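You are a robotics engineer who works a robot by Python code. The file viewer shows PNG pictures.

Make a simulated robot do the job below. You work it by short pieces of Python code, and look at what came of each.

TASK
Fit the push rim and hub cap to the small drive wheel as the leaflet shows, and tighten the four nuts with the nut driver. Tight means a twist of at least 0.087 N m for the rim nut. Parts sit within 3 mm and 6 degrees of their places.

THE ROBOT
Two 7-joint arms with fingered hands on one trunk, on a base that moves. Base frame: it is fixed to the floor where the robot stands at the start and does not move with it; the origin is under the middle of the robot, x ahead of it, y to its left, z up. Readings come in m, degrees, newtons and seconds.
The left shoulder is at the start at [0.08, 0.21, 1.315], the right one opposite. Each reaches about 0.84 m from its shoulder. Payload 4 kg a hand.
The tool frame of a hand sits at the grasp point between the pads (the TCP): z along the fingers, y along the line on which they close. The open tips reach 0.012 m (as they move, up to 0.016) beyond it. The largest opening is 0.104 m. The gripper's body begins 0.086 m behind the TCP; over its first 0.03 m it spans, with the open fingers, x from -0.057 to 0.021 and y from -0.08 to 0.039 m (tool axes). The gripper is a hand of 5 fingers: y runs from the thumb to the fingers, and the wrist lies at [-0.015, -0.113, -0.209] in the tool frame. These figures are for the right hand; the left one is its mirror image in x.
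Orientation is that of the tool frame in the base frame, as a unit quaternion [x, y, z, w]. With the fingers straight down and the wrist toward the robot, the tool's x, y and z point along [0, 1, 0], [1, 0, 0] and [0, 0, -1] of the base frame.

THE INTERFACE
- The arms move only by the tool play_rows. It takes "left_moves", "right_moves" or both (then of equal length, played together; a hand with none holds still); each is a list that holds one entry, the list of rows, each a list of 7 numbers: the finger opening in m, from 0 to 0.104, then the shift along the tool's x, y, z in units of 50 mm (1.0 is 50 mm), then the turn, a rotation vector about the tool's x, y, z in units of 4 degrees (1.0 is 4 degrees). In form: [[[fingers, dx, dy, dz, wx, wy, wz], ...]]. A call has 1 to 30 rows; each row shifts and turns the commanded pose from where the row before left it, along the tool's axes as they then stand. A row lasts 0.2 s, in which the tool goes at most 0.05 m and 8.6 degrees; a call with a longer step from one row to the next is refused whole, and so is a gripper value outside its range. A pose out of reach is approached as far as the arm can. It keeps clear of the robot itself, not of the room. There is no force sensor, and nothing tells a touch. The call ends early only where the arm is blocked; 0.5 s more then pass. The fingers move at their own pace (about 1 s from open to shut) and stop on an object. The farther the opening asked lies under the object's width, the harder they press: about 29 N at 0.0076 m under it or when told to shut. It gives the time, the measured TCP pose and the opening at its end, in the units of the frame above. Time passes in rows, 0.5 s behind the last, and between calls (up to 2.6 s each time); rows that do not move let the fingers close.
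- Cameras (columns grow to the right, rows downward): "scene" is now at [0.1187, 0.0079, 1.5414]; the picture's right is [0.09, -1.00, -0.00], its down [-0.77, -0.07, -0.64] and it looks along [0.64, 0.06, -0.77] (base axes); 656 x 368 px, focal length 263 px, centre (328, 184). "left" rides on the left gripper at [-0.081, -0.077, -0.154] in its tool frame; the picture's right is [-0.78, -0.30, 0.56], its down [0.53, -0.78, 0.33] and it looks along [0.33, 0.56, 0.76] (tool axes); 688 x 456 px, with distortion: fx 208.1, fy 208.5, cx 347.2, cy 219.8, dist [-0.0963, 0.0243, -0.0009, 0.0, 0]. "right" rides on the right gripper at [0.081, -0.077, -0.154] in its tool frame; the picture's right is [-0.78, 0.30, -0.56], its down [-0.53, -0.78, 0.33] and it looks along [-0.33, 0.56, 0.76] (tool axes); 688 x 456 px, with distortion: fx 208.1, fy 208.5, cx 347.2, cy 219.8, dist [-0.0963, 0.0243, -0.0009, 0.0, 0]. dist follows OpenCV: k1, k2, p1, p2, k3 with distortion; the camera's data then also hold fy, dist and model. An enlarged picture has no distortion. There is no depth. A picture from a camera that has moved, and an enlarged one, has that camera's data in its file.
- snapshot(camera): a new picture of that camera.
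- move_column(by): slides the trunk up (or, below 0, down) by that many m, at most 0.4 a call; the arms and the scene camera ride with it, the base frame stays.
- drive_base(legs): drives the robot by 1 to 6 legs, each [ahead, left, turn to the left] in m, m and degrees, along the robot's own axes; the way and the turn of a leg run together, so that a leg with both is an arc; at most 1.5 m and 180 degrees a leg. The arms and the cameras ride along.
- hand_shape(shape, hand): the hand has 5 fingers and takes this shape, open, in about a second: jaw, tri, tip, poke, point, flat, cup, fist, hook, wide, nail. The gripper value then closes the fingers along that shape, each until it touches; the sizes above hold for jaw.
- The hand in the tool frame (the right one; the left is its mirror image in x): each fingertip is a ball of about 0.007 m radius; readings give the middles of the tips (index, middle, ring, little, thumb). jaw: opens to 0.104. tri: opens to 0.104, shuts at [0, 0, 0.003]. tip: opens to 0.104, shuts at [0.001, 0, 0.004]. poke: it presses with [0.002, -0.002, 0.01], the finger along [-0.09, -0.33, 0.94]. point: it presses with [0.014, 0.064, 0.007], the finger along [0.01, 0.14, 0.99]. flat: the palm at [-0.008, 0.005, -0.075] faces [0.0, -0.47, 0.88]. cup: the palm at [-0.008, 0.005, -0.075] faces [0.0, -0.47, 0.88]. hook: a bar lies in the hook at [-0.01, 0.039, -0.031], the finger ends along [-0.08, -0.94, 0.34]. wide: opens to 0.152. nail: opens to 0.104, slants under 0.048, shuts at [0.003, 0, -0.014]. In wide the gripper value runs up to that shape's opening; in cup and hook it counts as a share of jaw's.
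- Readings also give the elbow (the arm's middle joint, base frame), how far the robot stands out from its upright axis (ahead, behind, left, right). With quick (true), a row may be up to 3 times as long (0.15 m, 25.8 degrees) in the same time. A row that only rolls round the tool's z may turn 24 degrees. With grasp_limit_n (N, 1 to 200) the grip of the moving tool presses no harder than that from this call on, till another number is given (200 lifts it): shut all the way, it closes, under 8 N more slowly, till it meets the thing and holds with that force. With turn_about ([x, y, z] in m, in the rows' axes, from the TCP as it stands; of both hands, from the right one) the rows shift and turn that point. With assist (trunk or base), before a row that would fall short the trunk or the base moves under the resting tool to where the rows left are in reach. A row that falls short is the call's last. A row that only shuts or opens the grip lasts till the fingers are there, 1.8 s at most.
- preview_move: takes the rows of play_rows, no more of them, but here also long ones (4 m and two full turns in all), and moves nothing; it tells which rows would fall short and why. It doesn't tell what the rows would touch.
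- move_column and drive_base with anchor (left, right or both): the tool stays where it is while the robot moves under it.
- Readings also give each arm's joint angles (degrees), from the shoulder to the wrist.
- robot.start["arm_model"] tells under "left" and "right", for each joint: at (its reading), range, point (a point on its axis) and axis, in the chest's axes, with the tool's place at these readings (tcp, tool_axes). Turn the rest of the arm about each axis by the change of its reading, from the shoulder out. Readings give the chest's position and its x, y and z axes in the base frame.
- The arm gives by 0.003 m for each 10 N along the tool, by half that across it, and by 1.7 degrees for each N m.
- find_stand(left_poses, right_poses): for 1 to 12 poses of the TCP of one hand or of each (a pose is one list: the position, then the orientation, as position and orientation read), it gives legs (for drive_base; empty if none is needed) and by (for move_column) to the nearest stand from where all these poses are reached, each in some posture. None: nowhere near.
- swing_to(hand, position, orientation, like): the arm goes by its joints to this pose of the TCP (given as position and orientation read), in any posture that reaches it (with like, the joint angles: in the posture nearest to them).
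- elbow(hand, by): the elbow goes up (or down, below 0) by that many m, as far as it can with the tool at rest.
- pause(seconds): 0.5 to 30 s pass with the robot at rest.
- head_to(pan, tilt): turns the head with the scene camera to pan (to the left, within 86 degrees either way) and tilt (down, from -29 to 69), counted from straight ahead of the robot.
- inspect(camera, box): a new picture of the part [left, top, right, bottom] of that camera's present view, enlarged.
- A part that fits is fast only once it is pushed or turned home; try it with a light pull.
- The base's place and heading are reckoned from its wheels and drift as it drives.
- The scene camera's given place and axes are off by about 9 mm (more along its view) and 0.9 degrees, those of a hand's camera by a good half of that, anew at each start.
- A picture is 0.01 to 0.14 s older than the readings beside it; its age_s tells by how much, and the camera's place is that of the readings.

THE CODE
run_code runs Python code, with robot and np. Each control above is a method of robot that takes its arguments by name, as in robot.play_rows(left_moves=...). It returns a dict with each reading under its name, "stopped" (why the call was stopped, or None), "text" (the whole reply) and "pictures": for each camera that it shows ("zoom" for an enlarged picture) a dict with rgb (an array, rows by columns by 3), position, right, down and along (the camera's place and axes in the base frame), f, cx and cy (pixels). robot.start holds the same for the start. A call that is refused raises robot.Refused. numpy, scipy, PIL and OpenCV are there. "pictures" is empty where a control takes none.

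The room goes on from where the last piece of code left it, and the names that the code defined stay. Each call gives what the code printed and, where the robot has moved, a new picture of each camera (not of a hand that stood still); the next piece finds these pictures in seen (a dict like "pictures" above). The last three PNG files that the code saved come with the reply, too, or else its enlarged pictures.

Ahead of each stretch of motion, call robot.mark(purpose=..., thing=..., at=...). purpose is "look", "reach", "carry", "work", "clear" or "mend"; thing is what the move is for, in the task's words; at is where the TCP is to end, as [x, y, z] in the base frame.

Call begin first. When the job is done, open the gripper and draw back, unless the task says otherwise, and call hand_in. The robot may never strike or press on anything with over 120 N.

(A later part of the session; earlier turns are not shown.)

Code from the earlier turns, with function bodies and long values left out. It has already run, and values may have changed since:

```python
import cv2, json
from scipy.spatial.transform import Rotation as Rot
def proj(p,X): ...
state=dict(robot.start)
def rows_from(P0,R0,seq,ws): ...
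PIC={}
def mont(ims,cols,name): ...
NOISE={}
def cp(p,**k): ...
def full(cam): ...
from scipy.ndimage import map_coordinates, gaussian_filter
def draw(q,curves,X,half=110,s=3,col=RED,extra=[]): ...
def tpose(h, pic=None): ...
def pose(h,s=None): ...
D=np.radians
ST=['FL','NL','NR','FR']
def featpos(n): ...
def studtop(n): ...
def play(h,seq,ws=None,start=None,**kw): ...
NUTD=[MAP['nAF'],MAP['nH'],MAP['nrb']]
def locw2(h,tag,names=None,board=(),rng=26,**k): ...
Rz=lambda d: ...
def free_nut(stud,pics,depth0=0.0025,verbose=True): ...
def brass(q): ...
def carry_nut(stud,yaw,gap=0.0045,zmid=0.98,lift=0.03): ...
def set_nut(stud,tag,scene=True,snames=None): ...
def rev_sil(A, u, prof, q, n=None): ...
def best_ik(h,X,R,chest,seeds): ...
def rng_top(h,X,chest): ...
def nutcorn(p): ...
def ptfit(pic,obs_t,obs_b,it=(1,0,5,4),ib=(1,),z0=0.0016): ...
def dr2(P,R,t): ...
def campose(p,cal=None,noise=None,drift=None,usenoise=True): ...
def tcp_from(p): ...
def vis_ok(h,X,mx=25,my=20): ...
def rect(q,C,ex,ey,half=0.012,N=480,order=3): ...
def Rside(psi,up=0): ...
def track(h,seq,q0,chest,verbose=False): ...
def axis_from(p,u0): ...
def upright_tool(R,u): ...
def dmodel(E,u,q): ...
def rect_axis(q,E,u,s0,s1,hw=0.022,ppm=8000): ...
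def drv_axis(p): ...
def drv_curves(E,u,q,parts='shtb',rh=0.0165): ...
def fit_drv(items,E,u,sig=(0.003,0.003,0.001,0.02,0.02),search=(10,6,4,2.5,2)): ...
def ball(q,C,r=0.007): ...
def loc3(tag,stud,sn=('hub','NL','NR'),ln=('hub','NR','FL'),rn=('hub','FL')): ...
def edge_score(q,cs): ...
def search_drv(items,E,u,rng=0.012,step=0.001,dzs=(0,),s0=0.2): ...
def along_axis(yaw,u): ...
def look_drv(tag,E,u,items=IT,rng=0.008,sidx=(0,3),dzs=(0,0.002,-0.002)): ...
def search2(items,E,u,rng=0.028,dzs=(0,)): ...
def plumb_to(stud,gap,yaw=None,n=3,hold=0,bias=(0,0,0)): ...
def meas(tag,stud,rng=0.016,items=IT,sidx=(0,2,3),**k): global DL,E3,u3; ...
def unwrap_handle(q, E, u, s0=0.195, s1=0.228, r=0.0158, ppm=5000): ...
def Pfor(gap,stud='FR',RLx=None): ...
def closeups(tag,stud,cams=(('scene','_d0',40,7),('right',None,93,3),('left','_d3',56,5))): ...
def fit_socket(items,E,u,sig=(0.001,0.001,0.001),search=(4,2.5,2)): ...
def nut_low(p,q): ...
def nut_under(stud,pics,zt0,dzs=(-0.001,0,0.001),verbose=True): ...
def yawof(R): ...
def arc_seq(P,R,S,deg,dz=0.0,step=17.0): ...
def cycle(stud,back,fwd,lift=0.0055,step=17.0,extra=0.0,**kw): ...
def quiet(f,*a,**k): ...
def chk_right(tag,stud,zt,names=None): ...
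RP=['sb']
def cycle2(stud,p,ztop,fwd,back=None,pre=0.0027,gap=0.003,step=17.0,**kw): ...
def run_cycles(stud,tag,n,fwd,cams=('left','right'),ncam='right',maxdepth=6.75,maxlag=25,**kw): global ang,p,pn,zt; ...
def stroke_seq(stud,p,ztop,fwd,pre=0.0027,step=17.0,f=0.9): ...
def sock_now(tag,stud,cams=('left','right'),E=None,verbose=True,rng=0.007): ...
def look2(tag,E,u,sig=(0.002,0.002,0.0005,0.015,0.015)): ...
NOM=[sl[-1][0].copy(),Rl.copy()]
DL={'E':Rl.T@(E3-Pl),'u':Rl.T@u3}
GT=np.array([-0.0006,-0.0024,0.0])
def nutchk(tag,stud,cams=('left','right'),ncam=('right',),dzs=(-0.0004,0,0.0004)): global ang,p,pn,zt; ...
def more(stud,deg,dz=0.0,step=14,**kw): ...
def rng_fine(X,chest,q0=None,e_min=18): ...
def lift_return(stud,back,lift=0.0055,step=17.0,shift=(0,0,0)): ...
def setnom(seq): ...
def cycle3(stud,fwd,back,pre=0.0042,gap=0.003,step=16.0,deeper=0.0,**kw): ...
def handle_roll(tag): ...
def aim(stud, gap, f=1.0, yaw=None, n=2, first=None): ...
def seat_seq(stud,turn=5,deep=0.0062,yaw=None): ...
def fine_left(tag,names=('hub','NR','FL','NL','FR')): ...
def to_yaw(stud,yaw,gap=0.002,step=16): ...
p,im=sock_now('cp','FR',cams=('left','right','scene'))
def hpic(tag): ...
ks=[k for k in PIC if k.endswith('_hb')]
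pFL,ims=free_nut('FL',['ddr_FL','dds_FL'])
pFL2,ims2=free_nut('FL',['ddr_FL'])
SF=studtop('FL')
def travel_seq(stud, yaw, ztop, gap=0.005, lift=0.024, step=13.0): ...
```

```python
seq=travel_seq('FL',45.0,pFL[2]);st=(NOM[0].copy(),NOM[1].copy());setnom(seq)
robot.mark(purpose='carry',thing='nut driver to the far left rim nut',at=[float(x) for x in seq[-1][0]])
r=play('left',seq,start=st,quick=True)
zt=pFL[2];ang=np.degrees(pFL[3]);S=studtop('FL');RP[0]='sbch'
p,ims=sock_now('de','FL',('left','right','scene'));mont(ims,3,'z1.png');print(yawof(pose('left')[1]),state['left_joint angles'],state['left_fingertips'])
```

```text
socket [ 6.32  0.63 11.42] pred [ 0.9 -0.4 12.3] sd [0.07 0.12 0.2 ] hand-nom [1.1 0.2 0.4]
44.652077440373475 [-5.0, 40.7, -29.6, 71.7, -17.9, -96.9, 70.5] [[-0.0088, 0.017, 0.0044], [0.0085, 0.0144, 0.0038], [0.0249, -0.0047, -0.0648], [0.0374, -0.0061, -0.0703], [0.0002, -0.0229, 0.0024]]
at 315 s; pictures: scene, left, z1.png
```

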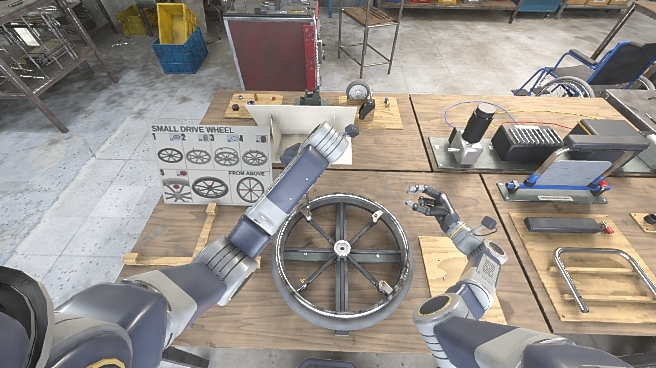

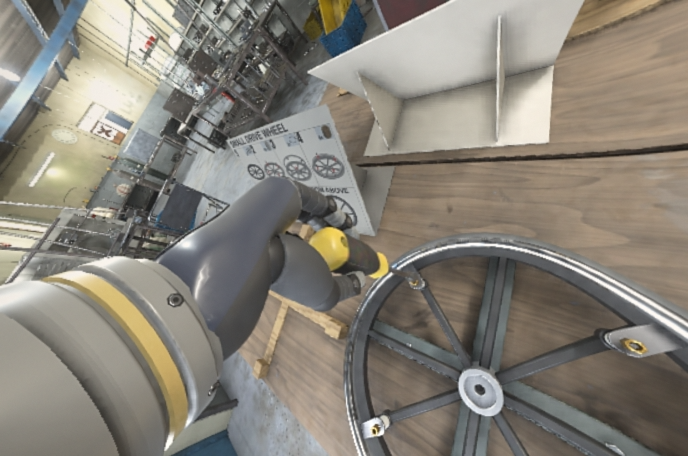

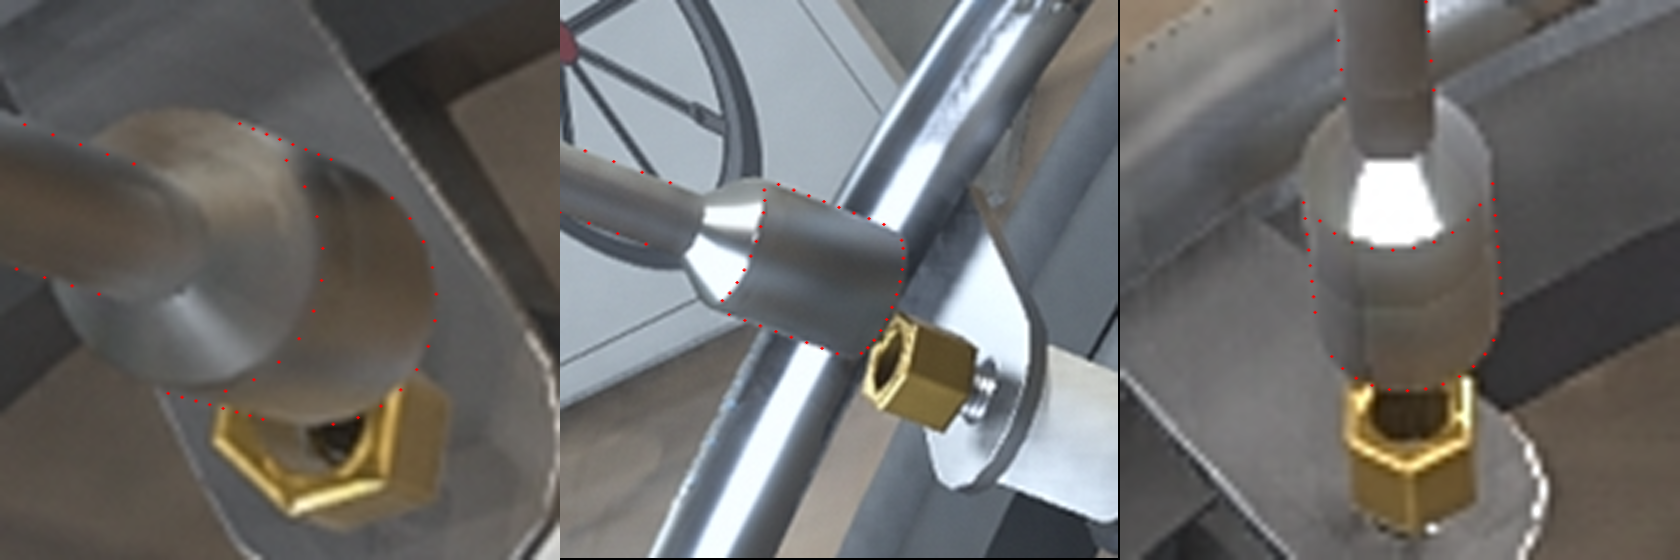

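```python
Pl,Rl=pose('left');DL['E']=Rl.T@(p-Pl);print((DL['E']*1000).round(1))
robot.mark(purpose='work',thing='rim nut (far left) with the nut driver',at=[0.86,0.229,1.115])
r=cycle3('FL',143,0,step=15)
im=nutchk('df','FL',('left','right'),('right',),dzs=(-0.0008,-0.0004,0));mont([im,PIC['dfl_FL']['rgb'],PIC['dfr_FL']['rgb']],3,'z1.png');print(state['left_joint angles'],state['left_fingertips'])
```

```text
[ -3.3  -1.7 183.5]
df yaw -98.0 depth 3.42 ang 38.4 turned(mod60) 30.9 socket [-1.8 -1.1  7.5] hand-nom [-0.4  2.7  4.9] DL [ -5.7   1.3 183.7] w 0.0236 t 318.2
[13.1, 58.6, -35.2, 41.2, 67.0, -91.4, -87.8] [[-0.0099, 0.0154, 0.0044], [0.0084, 0.0143, 0.0036], [0.0249, -0.0047, -0.0648], [0.0374, -0.0061, -0.0703], [0.0002, -0.0229, 0.0024]]
at 318 s; pictures: scene, left
```

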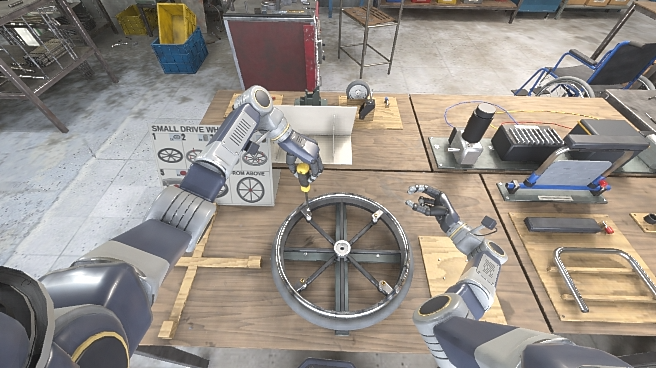

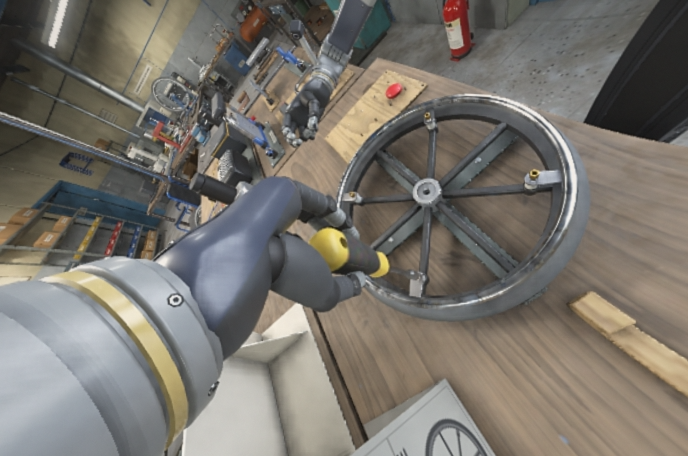

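```python
p_,ims=sock_now('df','FL',('left','right','scene'));mont(ims+[im],2,'z1.png')
```

```text
socket [-1.7  -1.08  7.62] pred [-1.8 -1.   7.6] sd [0.07 0.08 0.18] hand-nom [-0.5  2.7  5. ]
at 318 s; pictures: z1.png
```

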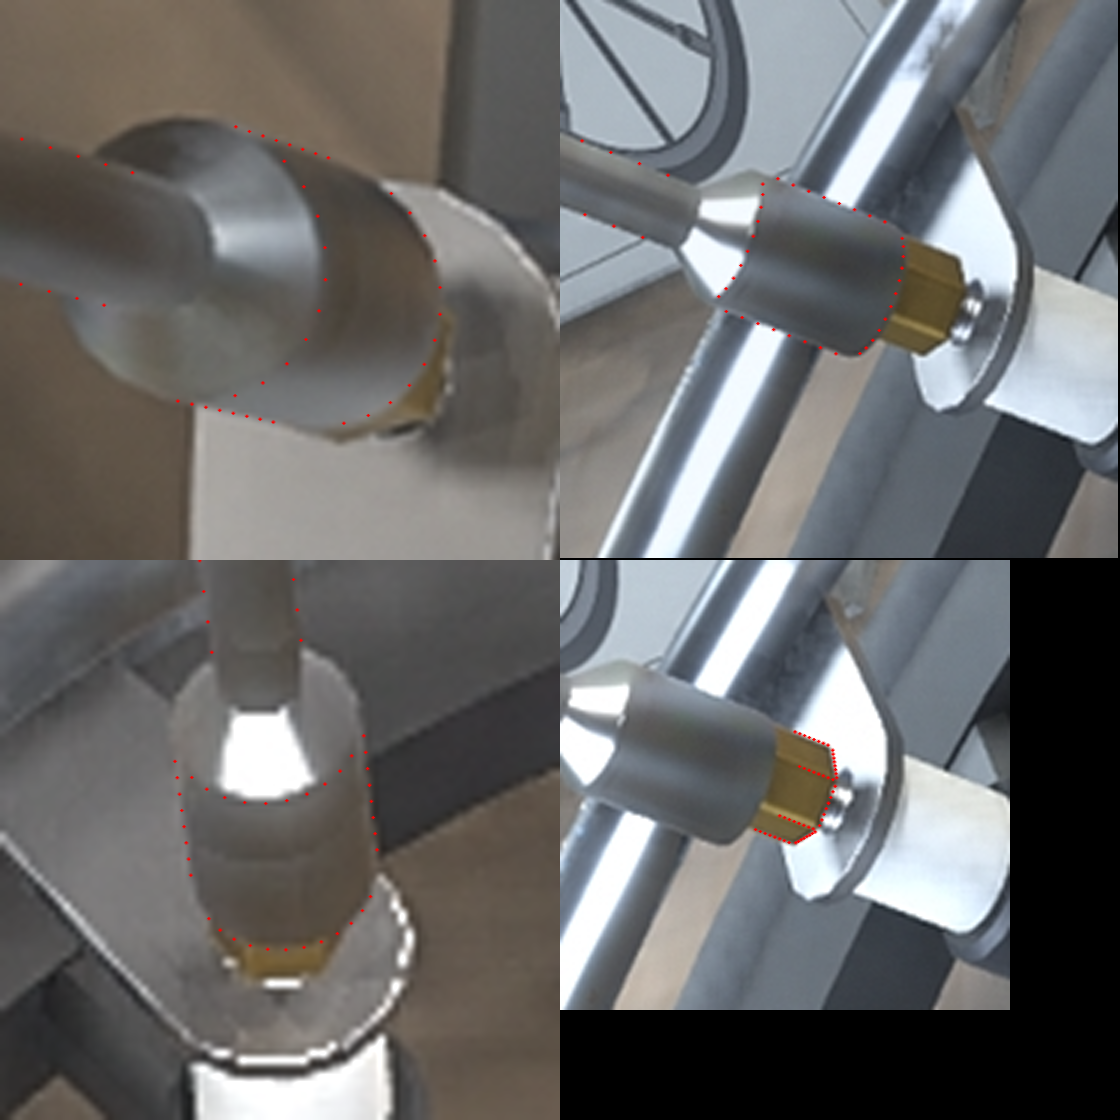

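```python
st=(NOM[0].copy(),NOM[1].copy());yl=yawof(pose('left')[1]);back=(ang%60-24.5+60)-yl;print(back)
seq=lift_return('FL',back,0.0042+0.003,16);setnom(seq);r=play('left',seq,start=st,quick=True)
im=nutchk('dg','FL',('left','right','scene'),('right',),dzs=(-0.0004,0,0.0004))
pf,ims=free_nut('FL',['dgr_FL'],depth0=0.003)
mont([im]+ims+[PIC['dgl_FL']['rgb']],3,'z1.png');print(state['left_joint angles'],state['left_fingertips'])
```

```text
171.92035082396507
dg yaw 73.7 depth 3.42 ang 37.8 turned(mod60) 0.6 socket [3.9 0.1 9.9] hand-nom [ 0.9 -0.7  1. ] DL [ -5.6  -1.5 184.6] w 0.0235 t 321.2
FL depth mm 3.35 ang 46.2 off [-0.04  0.01] tilt [ 0. -0.] score 10.1
[-13.1, 50.4, -24.4, 54.0, -19.1, -109.3, 96.0] [[-0.0098, 0.0159, 0.0042], [0.0071, 0.0155, 0.0043], [0.0249, -0.0047, -0.0648], [0.0374, -0.0061, -0.0703], [-0.0006, -0.0229, 0.0018]]
at 321 s; pictures: scene, left
```

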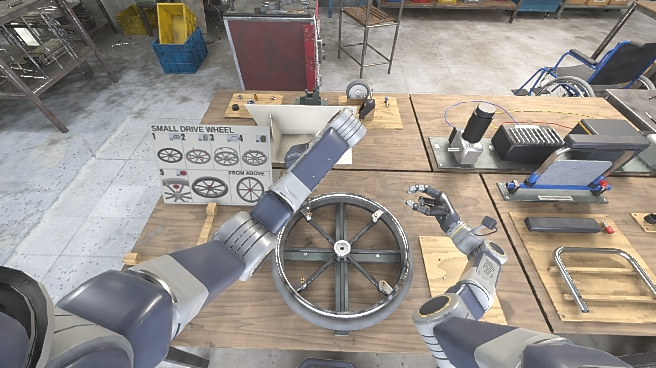

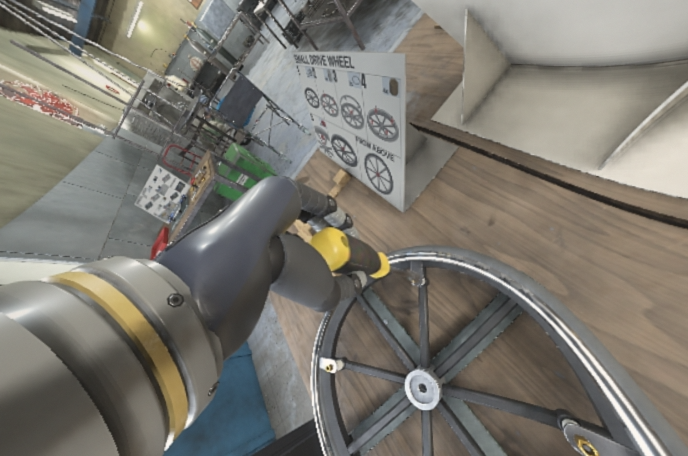

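```python
p_,ims=sock_now('dg','FL',('left','right','scene'));pn_,im3=nut_under('FL',['dgr_FL','dgs_FL'],zt,dzs=(-0.0004,0,0.0004));mont(ims+im3+[im],3,'z1.png')
```

```text
socket [4.07 0.26 9.73] pred [3.7 0.2 9.7] sd [0.07 0.11 0.18] hand-nom [ 0.7 -0.6  0.9]
FL depth mm 3.39 ang 39.1 score 22.1
at 321 s; pictures: z1.png
```

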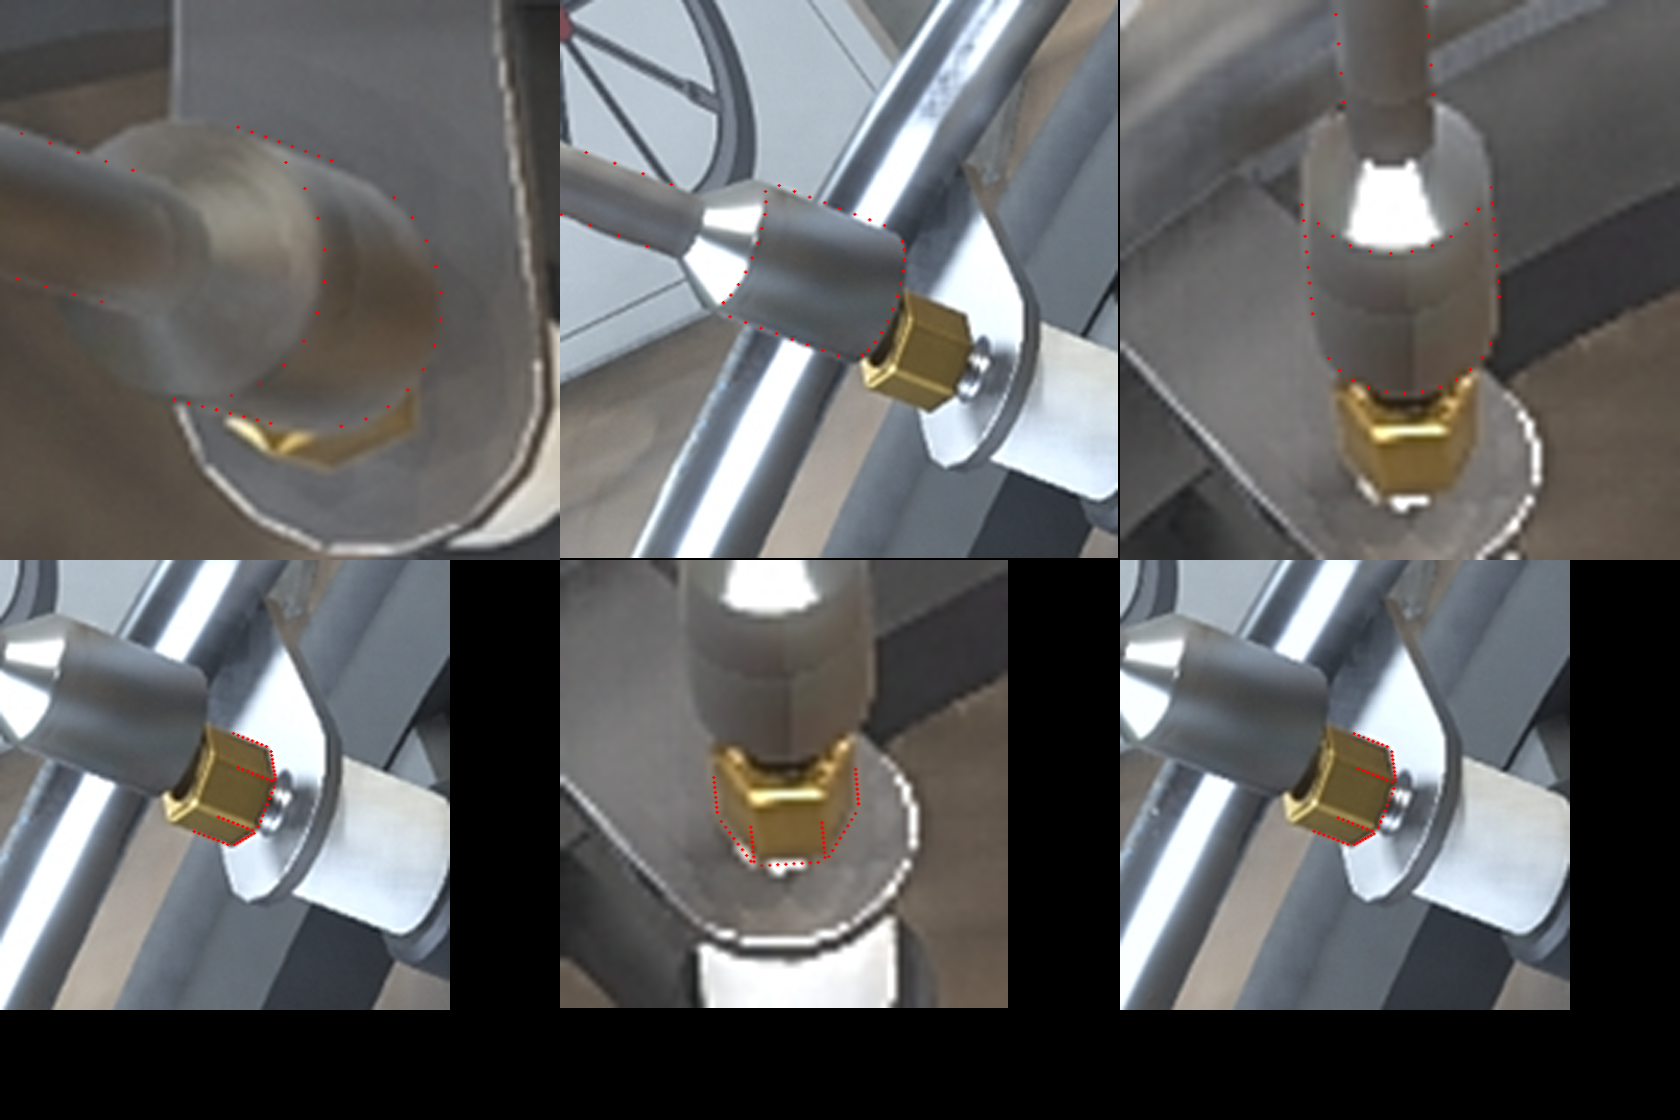

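```python
p=p_;ang=38.5
def aim_now(stud,gap=0.0012,yaw=None,n=1):
    st=(NOM[0].copy(),NOM[1].copy());seq=[aim(stud,gap,yaw=yaw)]*n;setnom(seq);return play('left',seq,start=st,quick=True)
aim_now('FL',0.0012,yaw=74.0)
im=nutchk('dh','FL',('left','right','scene'),('right','scene'),dzs=(-0.0003,0,0.0003))
imh,hh=handle_roll('dh')
p_,ims=sock_now('dh','FL',('left','right','scene'));mont(ims+[imh],2,'z1.png')
```

```text
dh yaw 73.6 depth 3.33 ang 47.1 turned(mod60) 51.4 socket [0.1 0.6 8.8] hand-nom [ 1.  -0.1  1.2] DL [ -5.1  -1.1 184.7] w 0.0235 t 321.7
hole in hand 271.2 width 27.75
socket [-0.02  0.44  8.8 ] pred [-0.   0.6  8.6] sd [0.07 0.1  0.18] hand-nom [ 0.9 -0.1  1. ]
at 322 s; pictures: scene, z1.png
```

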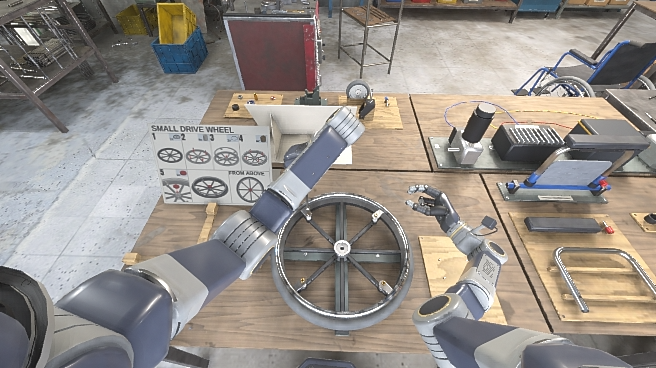

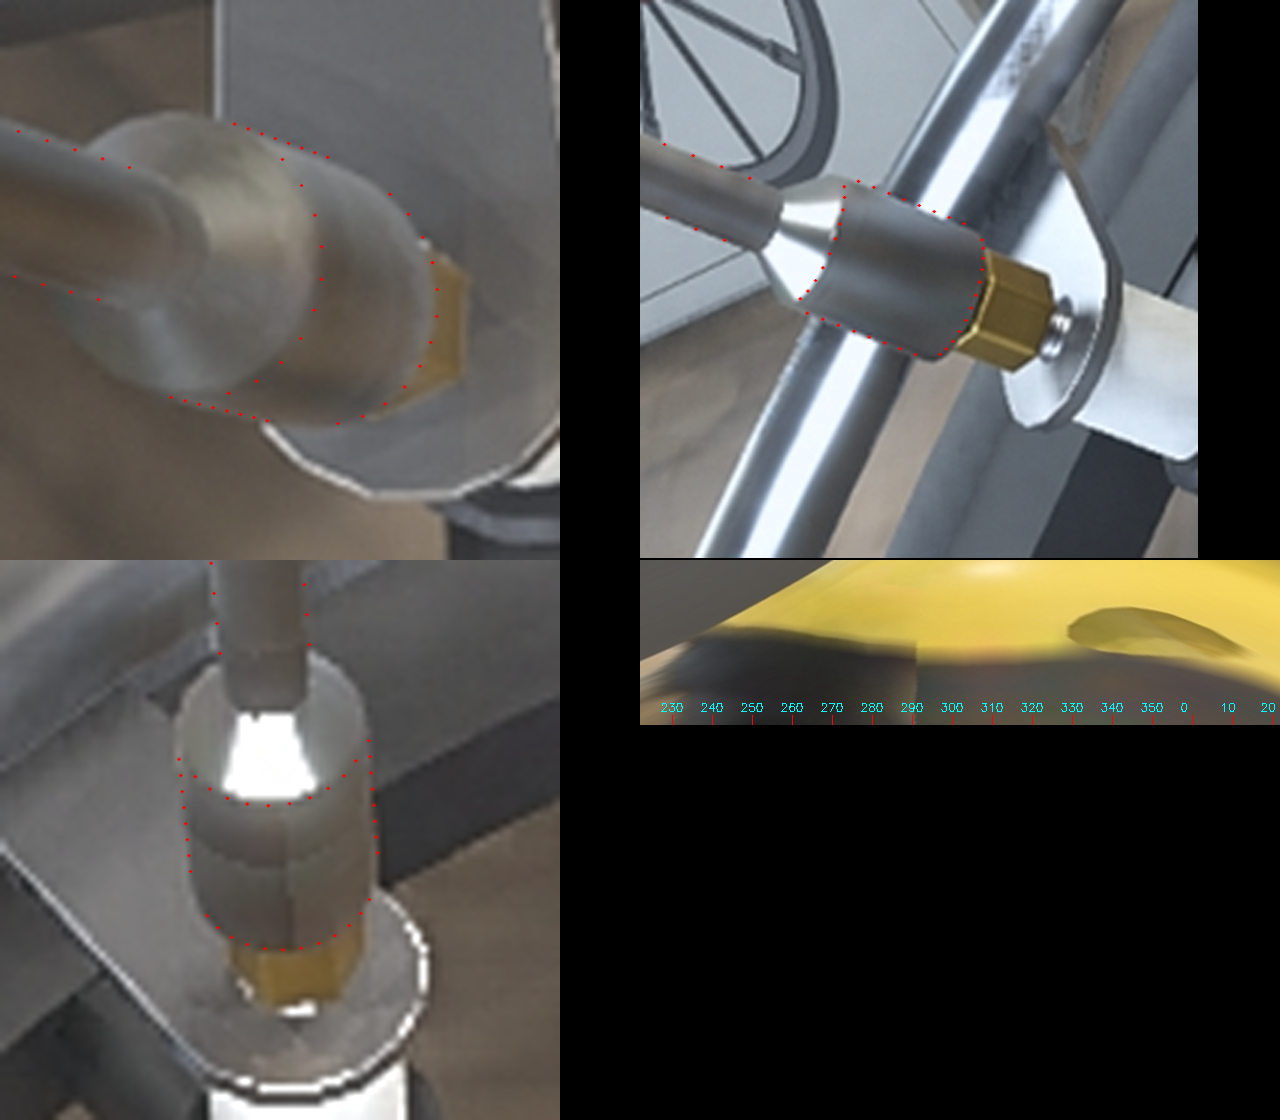

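```python
b3=hpic('dh')
mont([PIC['da_hb']['rgb'],PIC['dc_hb']['rgb'],b3,PIC['dh_hR']['rgb']],2,'z1.png')
sk=[k for k in PIC if k.endswith('s_FR') and PIC[k]['t']>240];print([(k,PIC[k]['t']) for k in sk])
```

```text
[('ccs_FR', 281.7), ('ces_FR', 286.6), ('cfs_FR', 288.6), ('cgs_FR', 289.6), ('chs_FR', 290.5), ('cis_FR', 292.1), ('cjs_FR', 294.0), ('cls_FR', 299.7), ('cms_FR', 302.0), ('cns_FR', 302.9), ('cps_FR', 307.5), ('cqs_FR', 308.7)]
at 322 s; pictures: z1.png
```

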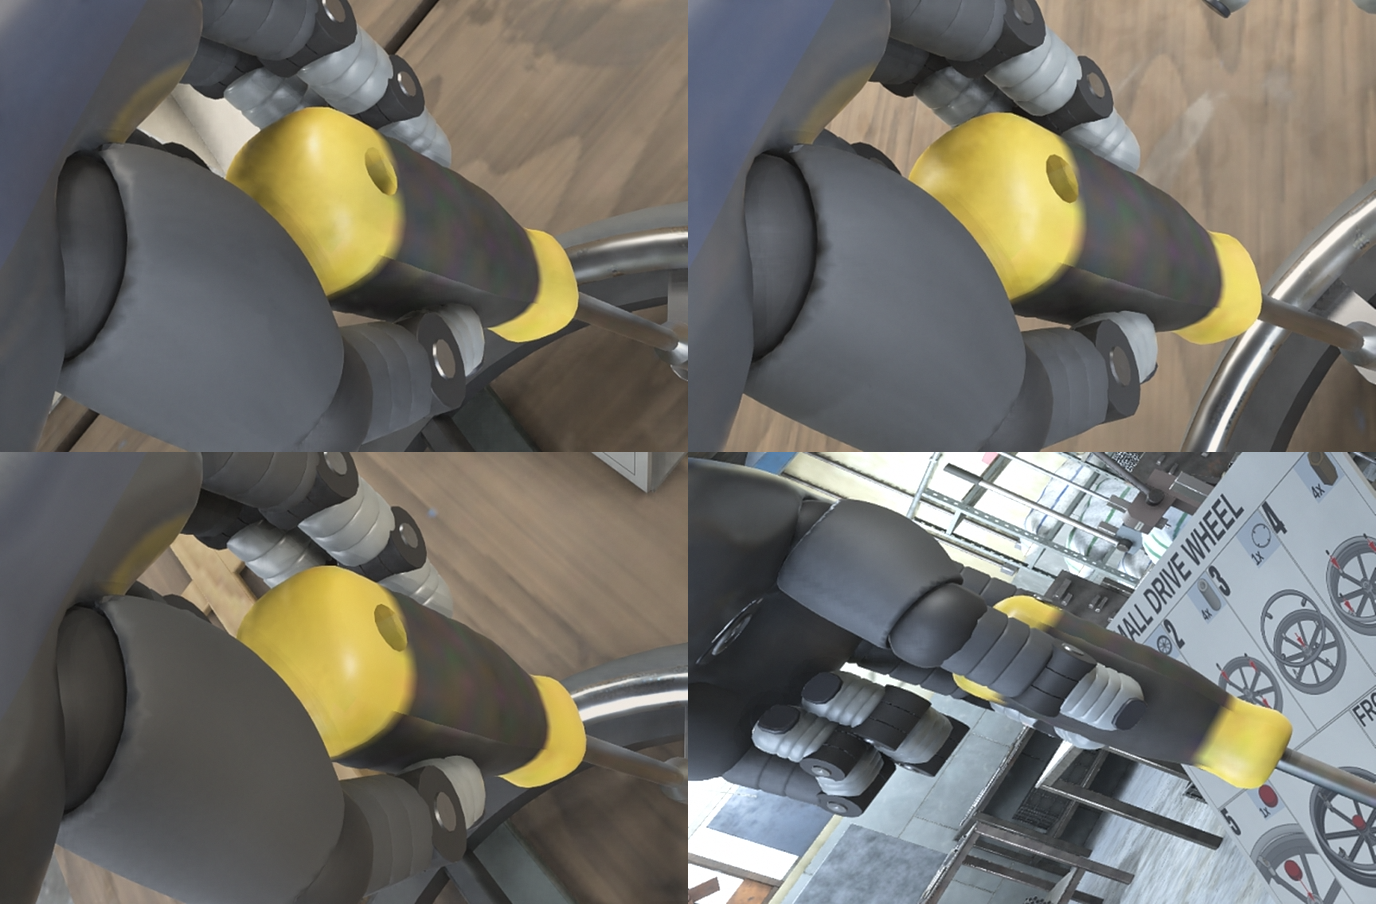

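```python
ims=[]
for k in sk+['des_FL','dgs_FL','dhs_FL']:
    stud=k[-2:];kl=k[:2]+'l_'+stud
    if kl not in PIC:continue
    yw=yawof(tpose('left',kl)[1]);q=cp(k);S_=studtop(stud);v=q['position']-S_;f=np.degrees(np.arctan2(v[1],v[0]))%360
    im=draw(q,[],S_+[0,0,0.014],30,5);im=np.clip((im.astype(float)-60)*2.2,0,255).astype(np.uint8).copy()
    cv2.putText(im,'%s yaw %.1f seam %.0f'%(k[:2],yw,(yw+123.6-f+180)%360-180),(4,16),0,0.5,(255,0,0),1);ims.append(im)
mont(ims,5,'z1.png')
```

```text
at 322 s; pictures: z1.png
```

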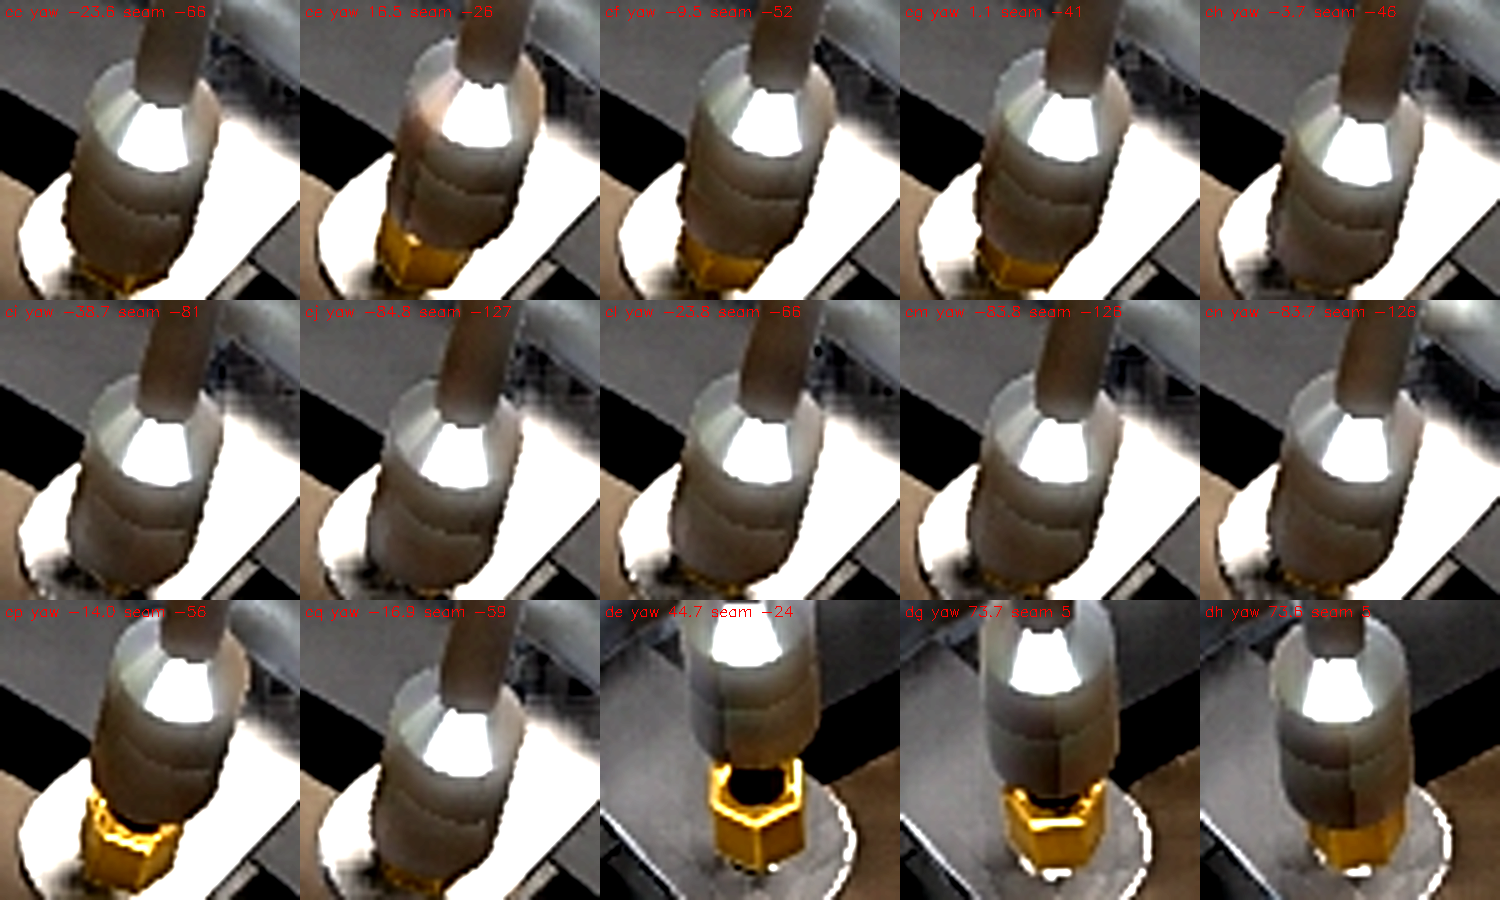

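```python
p=p_;ang=38.5;zt=studtop('FL')[2]+NUTD[1]-0.00335
st=(NOM[0].copy(),NOM[1].copy());seq=stroke_seq('FL',p,zt+0.0004,12,0.0042,8);setnom(seq);r=play('left',seq,start=st,quick=True)
im=nutchk('di','FL',('left','right','scene'),('right','scene'),dzs=(-0.0003,0,0.0003))
p_,ims=sock_now('di','FL',('left','right','scene'));mont(ims+[im],2,'z1.png')
```

```text
di yaw 61.8 depth 3.4 ang 26.8 turned(mod60) 11.7 socket [0.  0.7 7.3] hand-nom [0.2 0.4 4.8] DL [ -6.   -1.  184.1] w 0.0236 t 323.2
socket [-0.01  0.61  7.38] pred [-0.1  0.7  7.2] sd [0.07 0.11 0.18] hand-nom [0.1 0.4 4.7]
at 323 s; pictures: scene, left, z1.png
```

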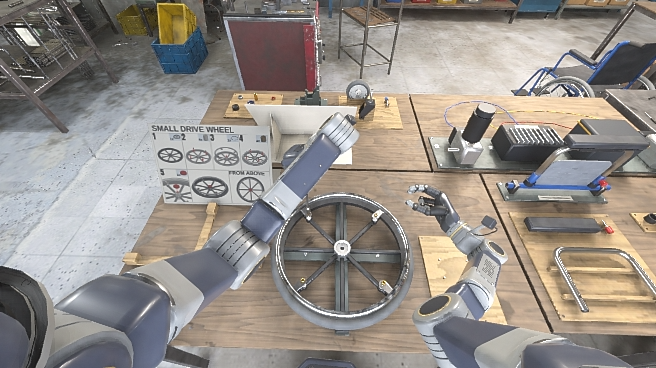

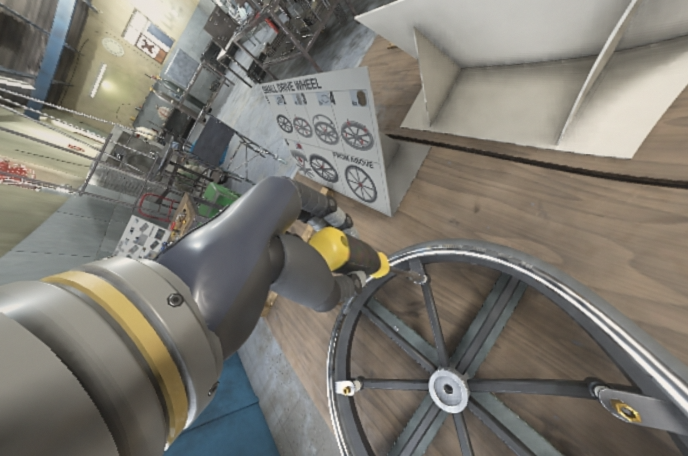

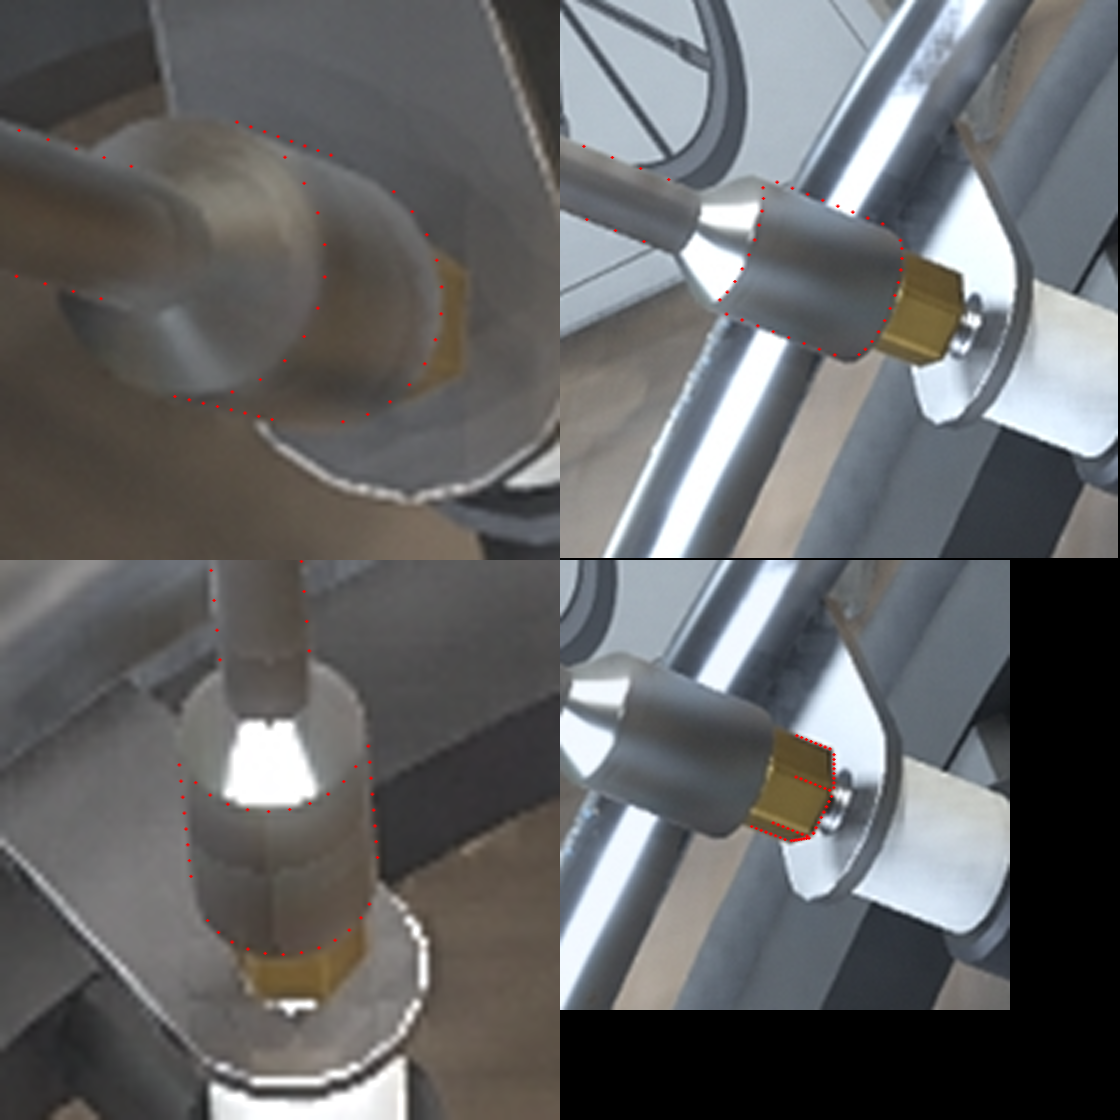

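```python
r=more('FL',160,step=14)
im=nutchk('dj','FL',('left','right','scene'),('right','scene'),dzs=(-0.0008,-0.0004,0))
p_,ims=sock_now('dj','FL',('left','right','scene'));mont(ims+[im],2,'z1.png');print(state['left_fingertips'])
```

```text
dj yaw -98.3 depth 3.8 ang 56.1 turned(mod60) 30.7 socket [ 0.2 -0.2  7.2] hand-nom [-2.4  2.4  5. ] DL [ -5.8   2.1 183.9] w 0.0242 t 326.2
socket [ 0.15 -0.29  7.21] pred [ 0.2 -0.3  7.1] sd [0.08 0.08 0.18] hand-nom [-2.4  2.3  4.9]
[[-0.0098, 0.0159, 0.0042], [0.0078, 0.0147, 0.0029], [0.0249, -0.0047, -0.0648], [0.0374, -0.0061, -0.0703], [-0.0006, -0.0229, 0.0018]]
at 326 s; pictures: scene, left, z1.png
```

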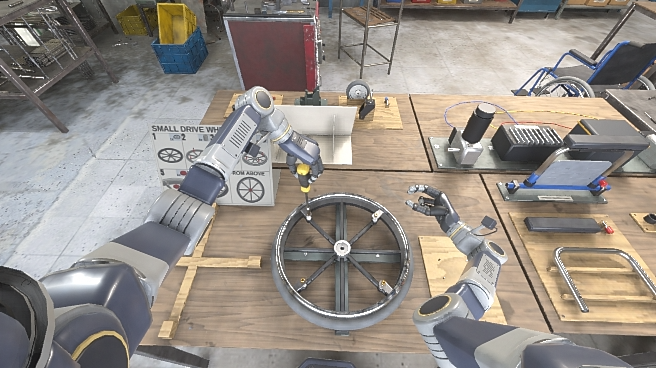

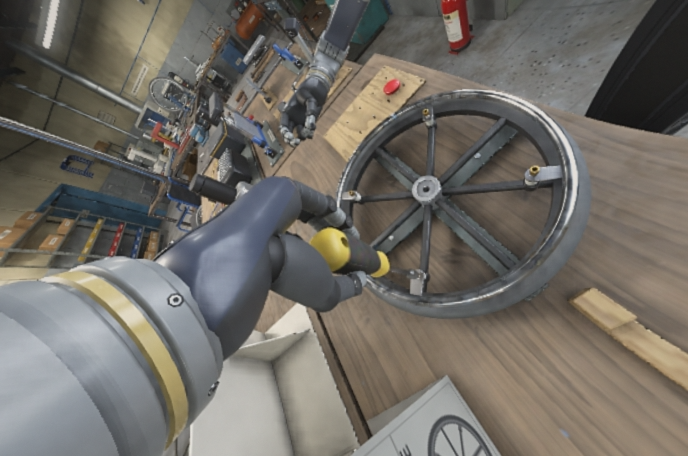

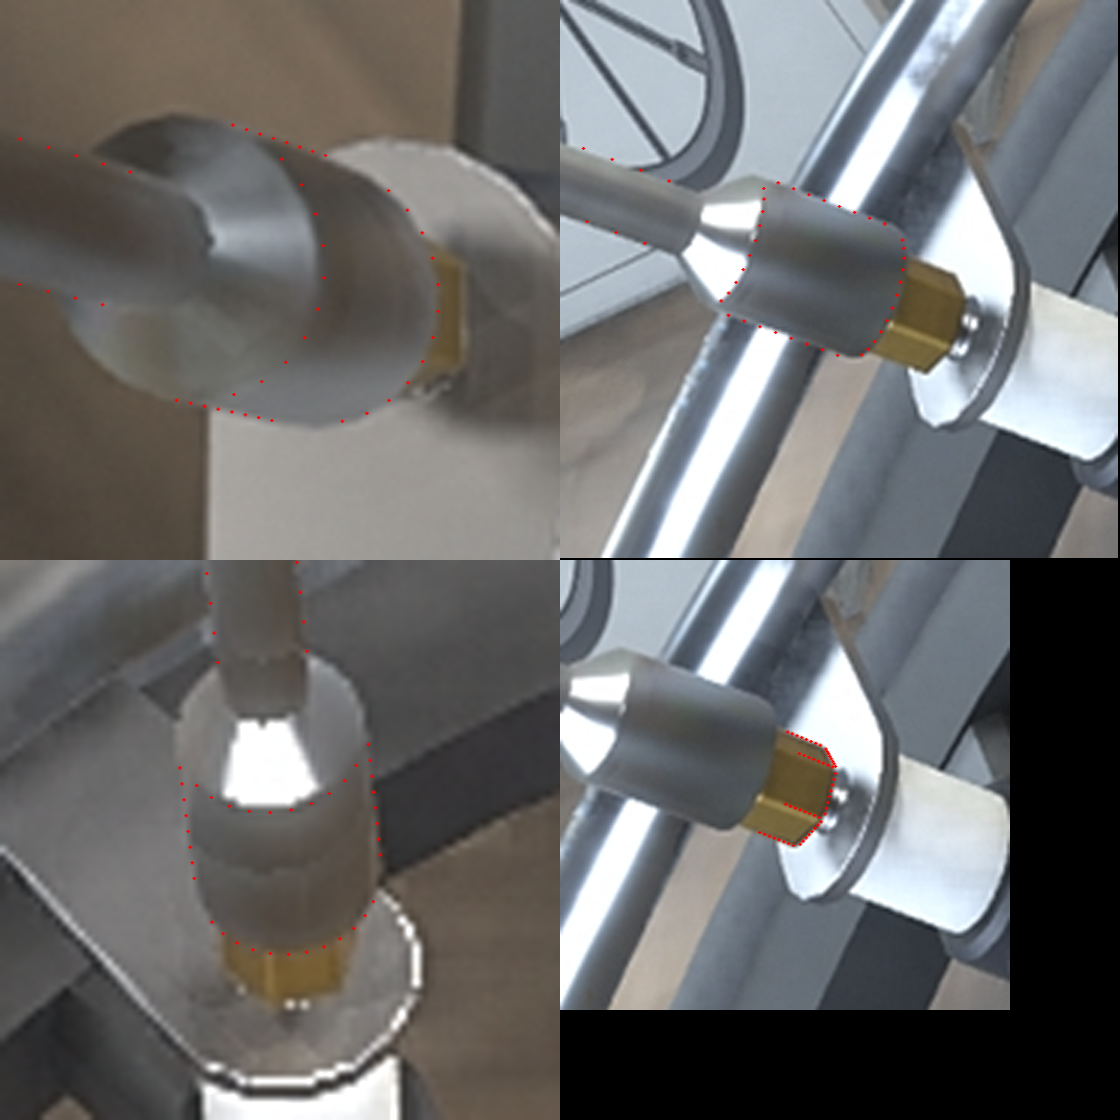

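```python
def nut_strip(q,stud,zt_,lo=0.0092,hi=0.003,ppm=20000,half=0.008):
    # picture of the nut on the upright plane through its axis that faces the camera, heights corrected for the near side
    S=studtop(stud);v=q['position']-np.r_[S[:2],zt_];f=np.arctan2(v[1],v[0]);n=np.array([np.cos(f),np.sin(f),0]);t=np.array([-np.sin(f),np.cos(f),0])
    xs=np.arange(-half,half,1/ppm);zs=np.arange(zt_-hi,zt_-lo,-1/ppm*4);rr=0.0053
    d=np.sqrt(np.clip(rr**2-xs**2,0,None))
    X=np.r_[S[:2],0]+xs[None,:,None]*t+d[None,:,None]*n+zs[:,None,None]*np.array([0,0,1.]);uv=proj(q,X)
    im=np.stack([map_coordinates(q['rgb'][:,:,k].astype(float),[uv[...,1],uv[...,0]],order=3,mode='nearest') for k in range(3)],-1)
    return im,xs,np.degrees(f)
def nut_ang(pics,stud,zt_,hi=0.003,lo=0.0088,show=False):
    A=np.arange(0,60,0.5);tot=np.zeros(len(A));rc=NUTD[0]/np.cos(np.pi/6);ims=[];per=[]
    for k in pics:
        im,xs,f=nut_strip(cp(k),stud,zt_,lo,hi);pr=im.mean(0);Y=pr[:,0]+pr[:,1]-2*pr[:,2]
        yy=np.minimum(Y/np.median(Y[abs(xs)<0.003]),0.8);i0=len(xs)//2
        l=i0-np.argmax(yy[i0::-1]<0.4);r_=i0+np.argmax(yy[i0:]<0.4);c=(xs[l]+xs[r_])/2;w=(xs[r_]-xs[l])/2
        if abs(c)>0.0008 or not 0.0044<w<0.0064:c=0;w=None
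        L=np.log(pr[:,0]+pr[:,1]+1);sg=5 if cp(k)['cam']!='scene' else 6
        g=np.hypot(gaussian_filter(L,sg,order=1)*sg,gaussian_filter(L,sg,order=2)*sg*sg*0.8);sc=[]
        for a in A:
            th=D((a-f+180)%60-30+np.array([-60,0,60]));x=rc*np.sin(th)*0.985;ok=np.abs(th)<D(48)
            sc.append(np.sum(np.interp(x[ok]+c,xs,g)*np.cos(th[ok])**2)/np.sum(np.cos(th[ok])**2)**0.7)
        sc=np.array(sc);per.append(A[sc.argmax()]);tot+=sc
        o=np.clip(cv2.resize(im,None,fx=1,fy=4)*1.3,0,255).astype(np.uint8).copy();ims.append((o,f,c,xs,w))
    a=A[tot.argmax()];out=[]
    for (o,f,c,xs,w),k in zip(ims,pics):
        for th in (a-f+180)%60-30+np.array([-60,0,60]):
            x=int((rc*np.sin(D(th))+c-xs[0])*20000);cv2.line(o,(x,0),(x,14),(255,0,0),2)
        cv2.putText(o,k,(2,o.shape[0]-4),0,0.45,(0,255,255),1);out.append(o)
    return a,per,[None if i[4] is None else round(i[4]*1000,2) for i in ims],out
O=[]
for tg,dep in (('dd',2.7),('df',3.4),('dg',3.4),('dh',3.4),('di',3.4),('dj',3.8)):
    a,per,ws,o=nut_ang([tg+'r_FL',tg+'s_FL'],'FL',studtop('FL')[2]+NUTD[1]-dep/1000);print(tg,a,per,ws);O+=o
mont(O,4,'z1.png')
```

```text
dd 42.0 [np.float64(42.0), np.float64(42.0)] [np.float64(5.15), np.float64(5.57)]
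df 10.0 [np.float64(18.5), np.float64(7.5)] [np.float64(5.62), np.float64(5.82)]
dg 18.5 [np.float64(19.0), np.float64(16.0)] [np.float64(5.62), np.float64(5.77)]
dh 10.0 [np.float64(19.0), np.float64(8.0)] [np.float64(5.6), np.float64(5.37)]
di 56.5 [np.float64(56.5), np.float64(54.0)] [np.float64(5.37), np.float64(5.22)]
dj 27.5 [np.float64(28.0), np.float64(22.5)] [np.float64(5.55), np.float64(5.2)]
at 326 s; pictures: z1.png
```

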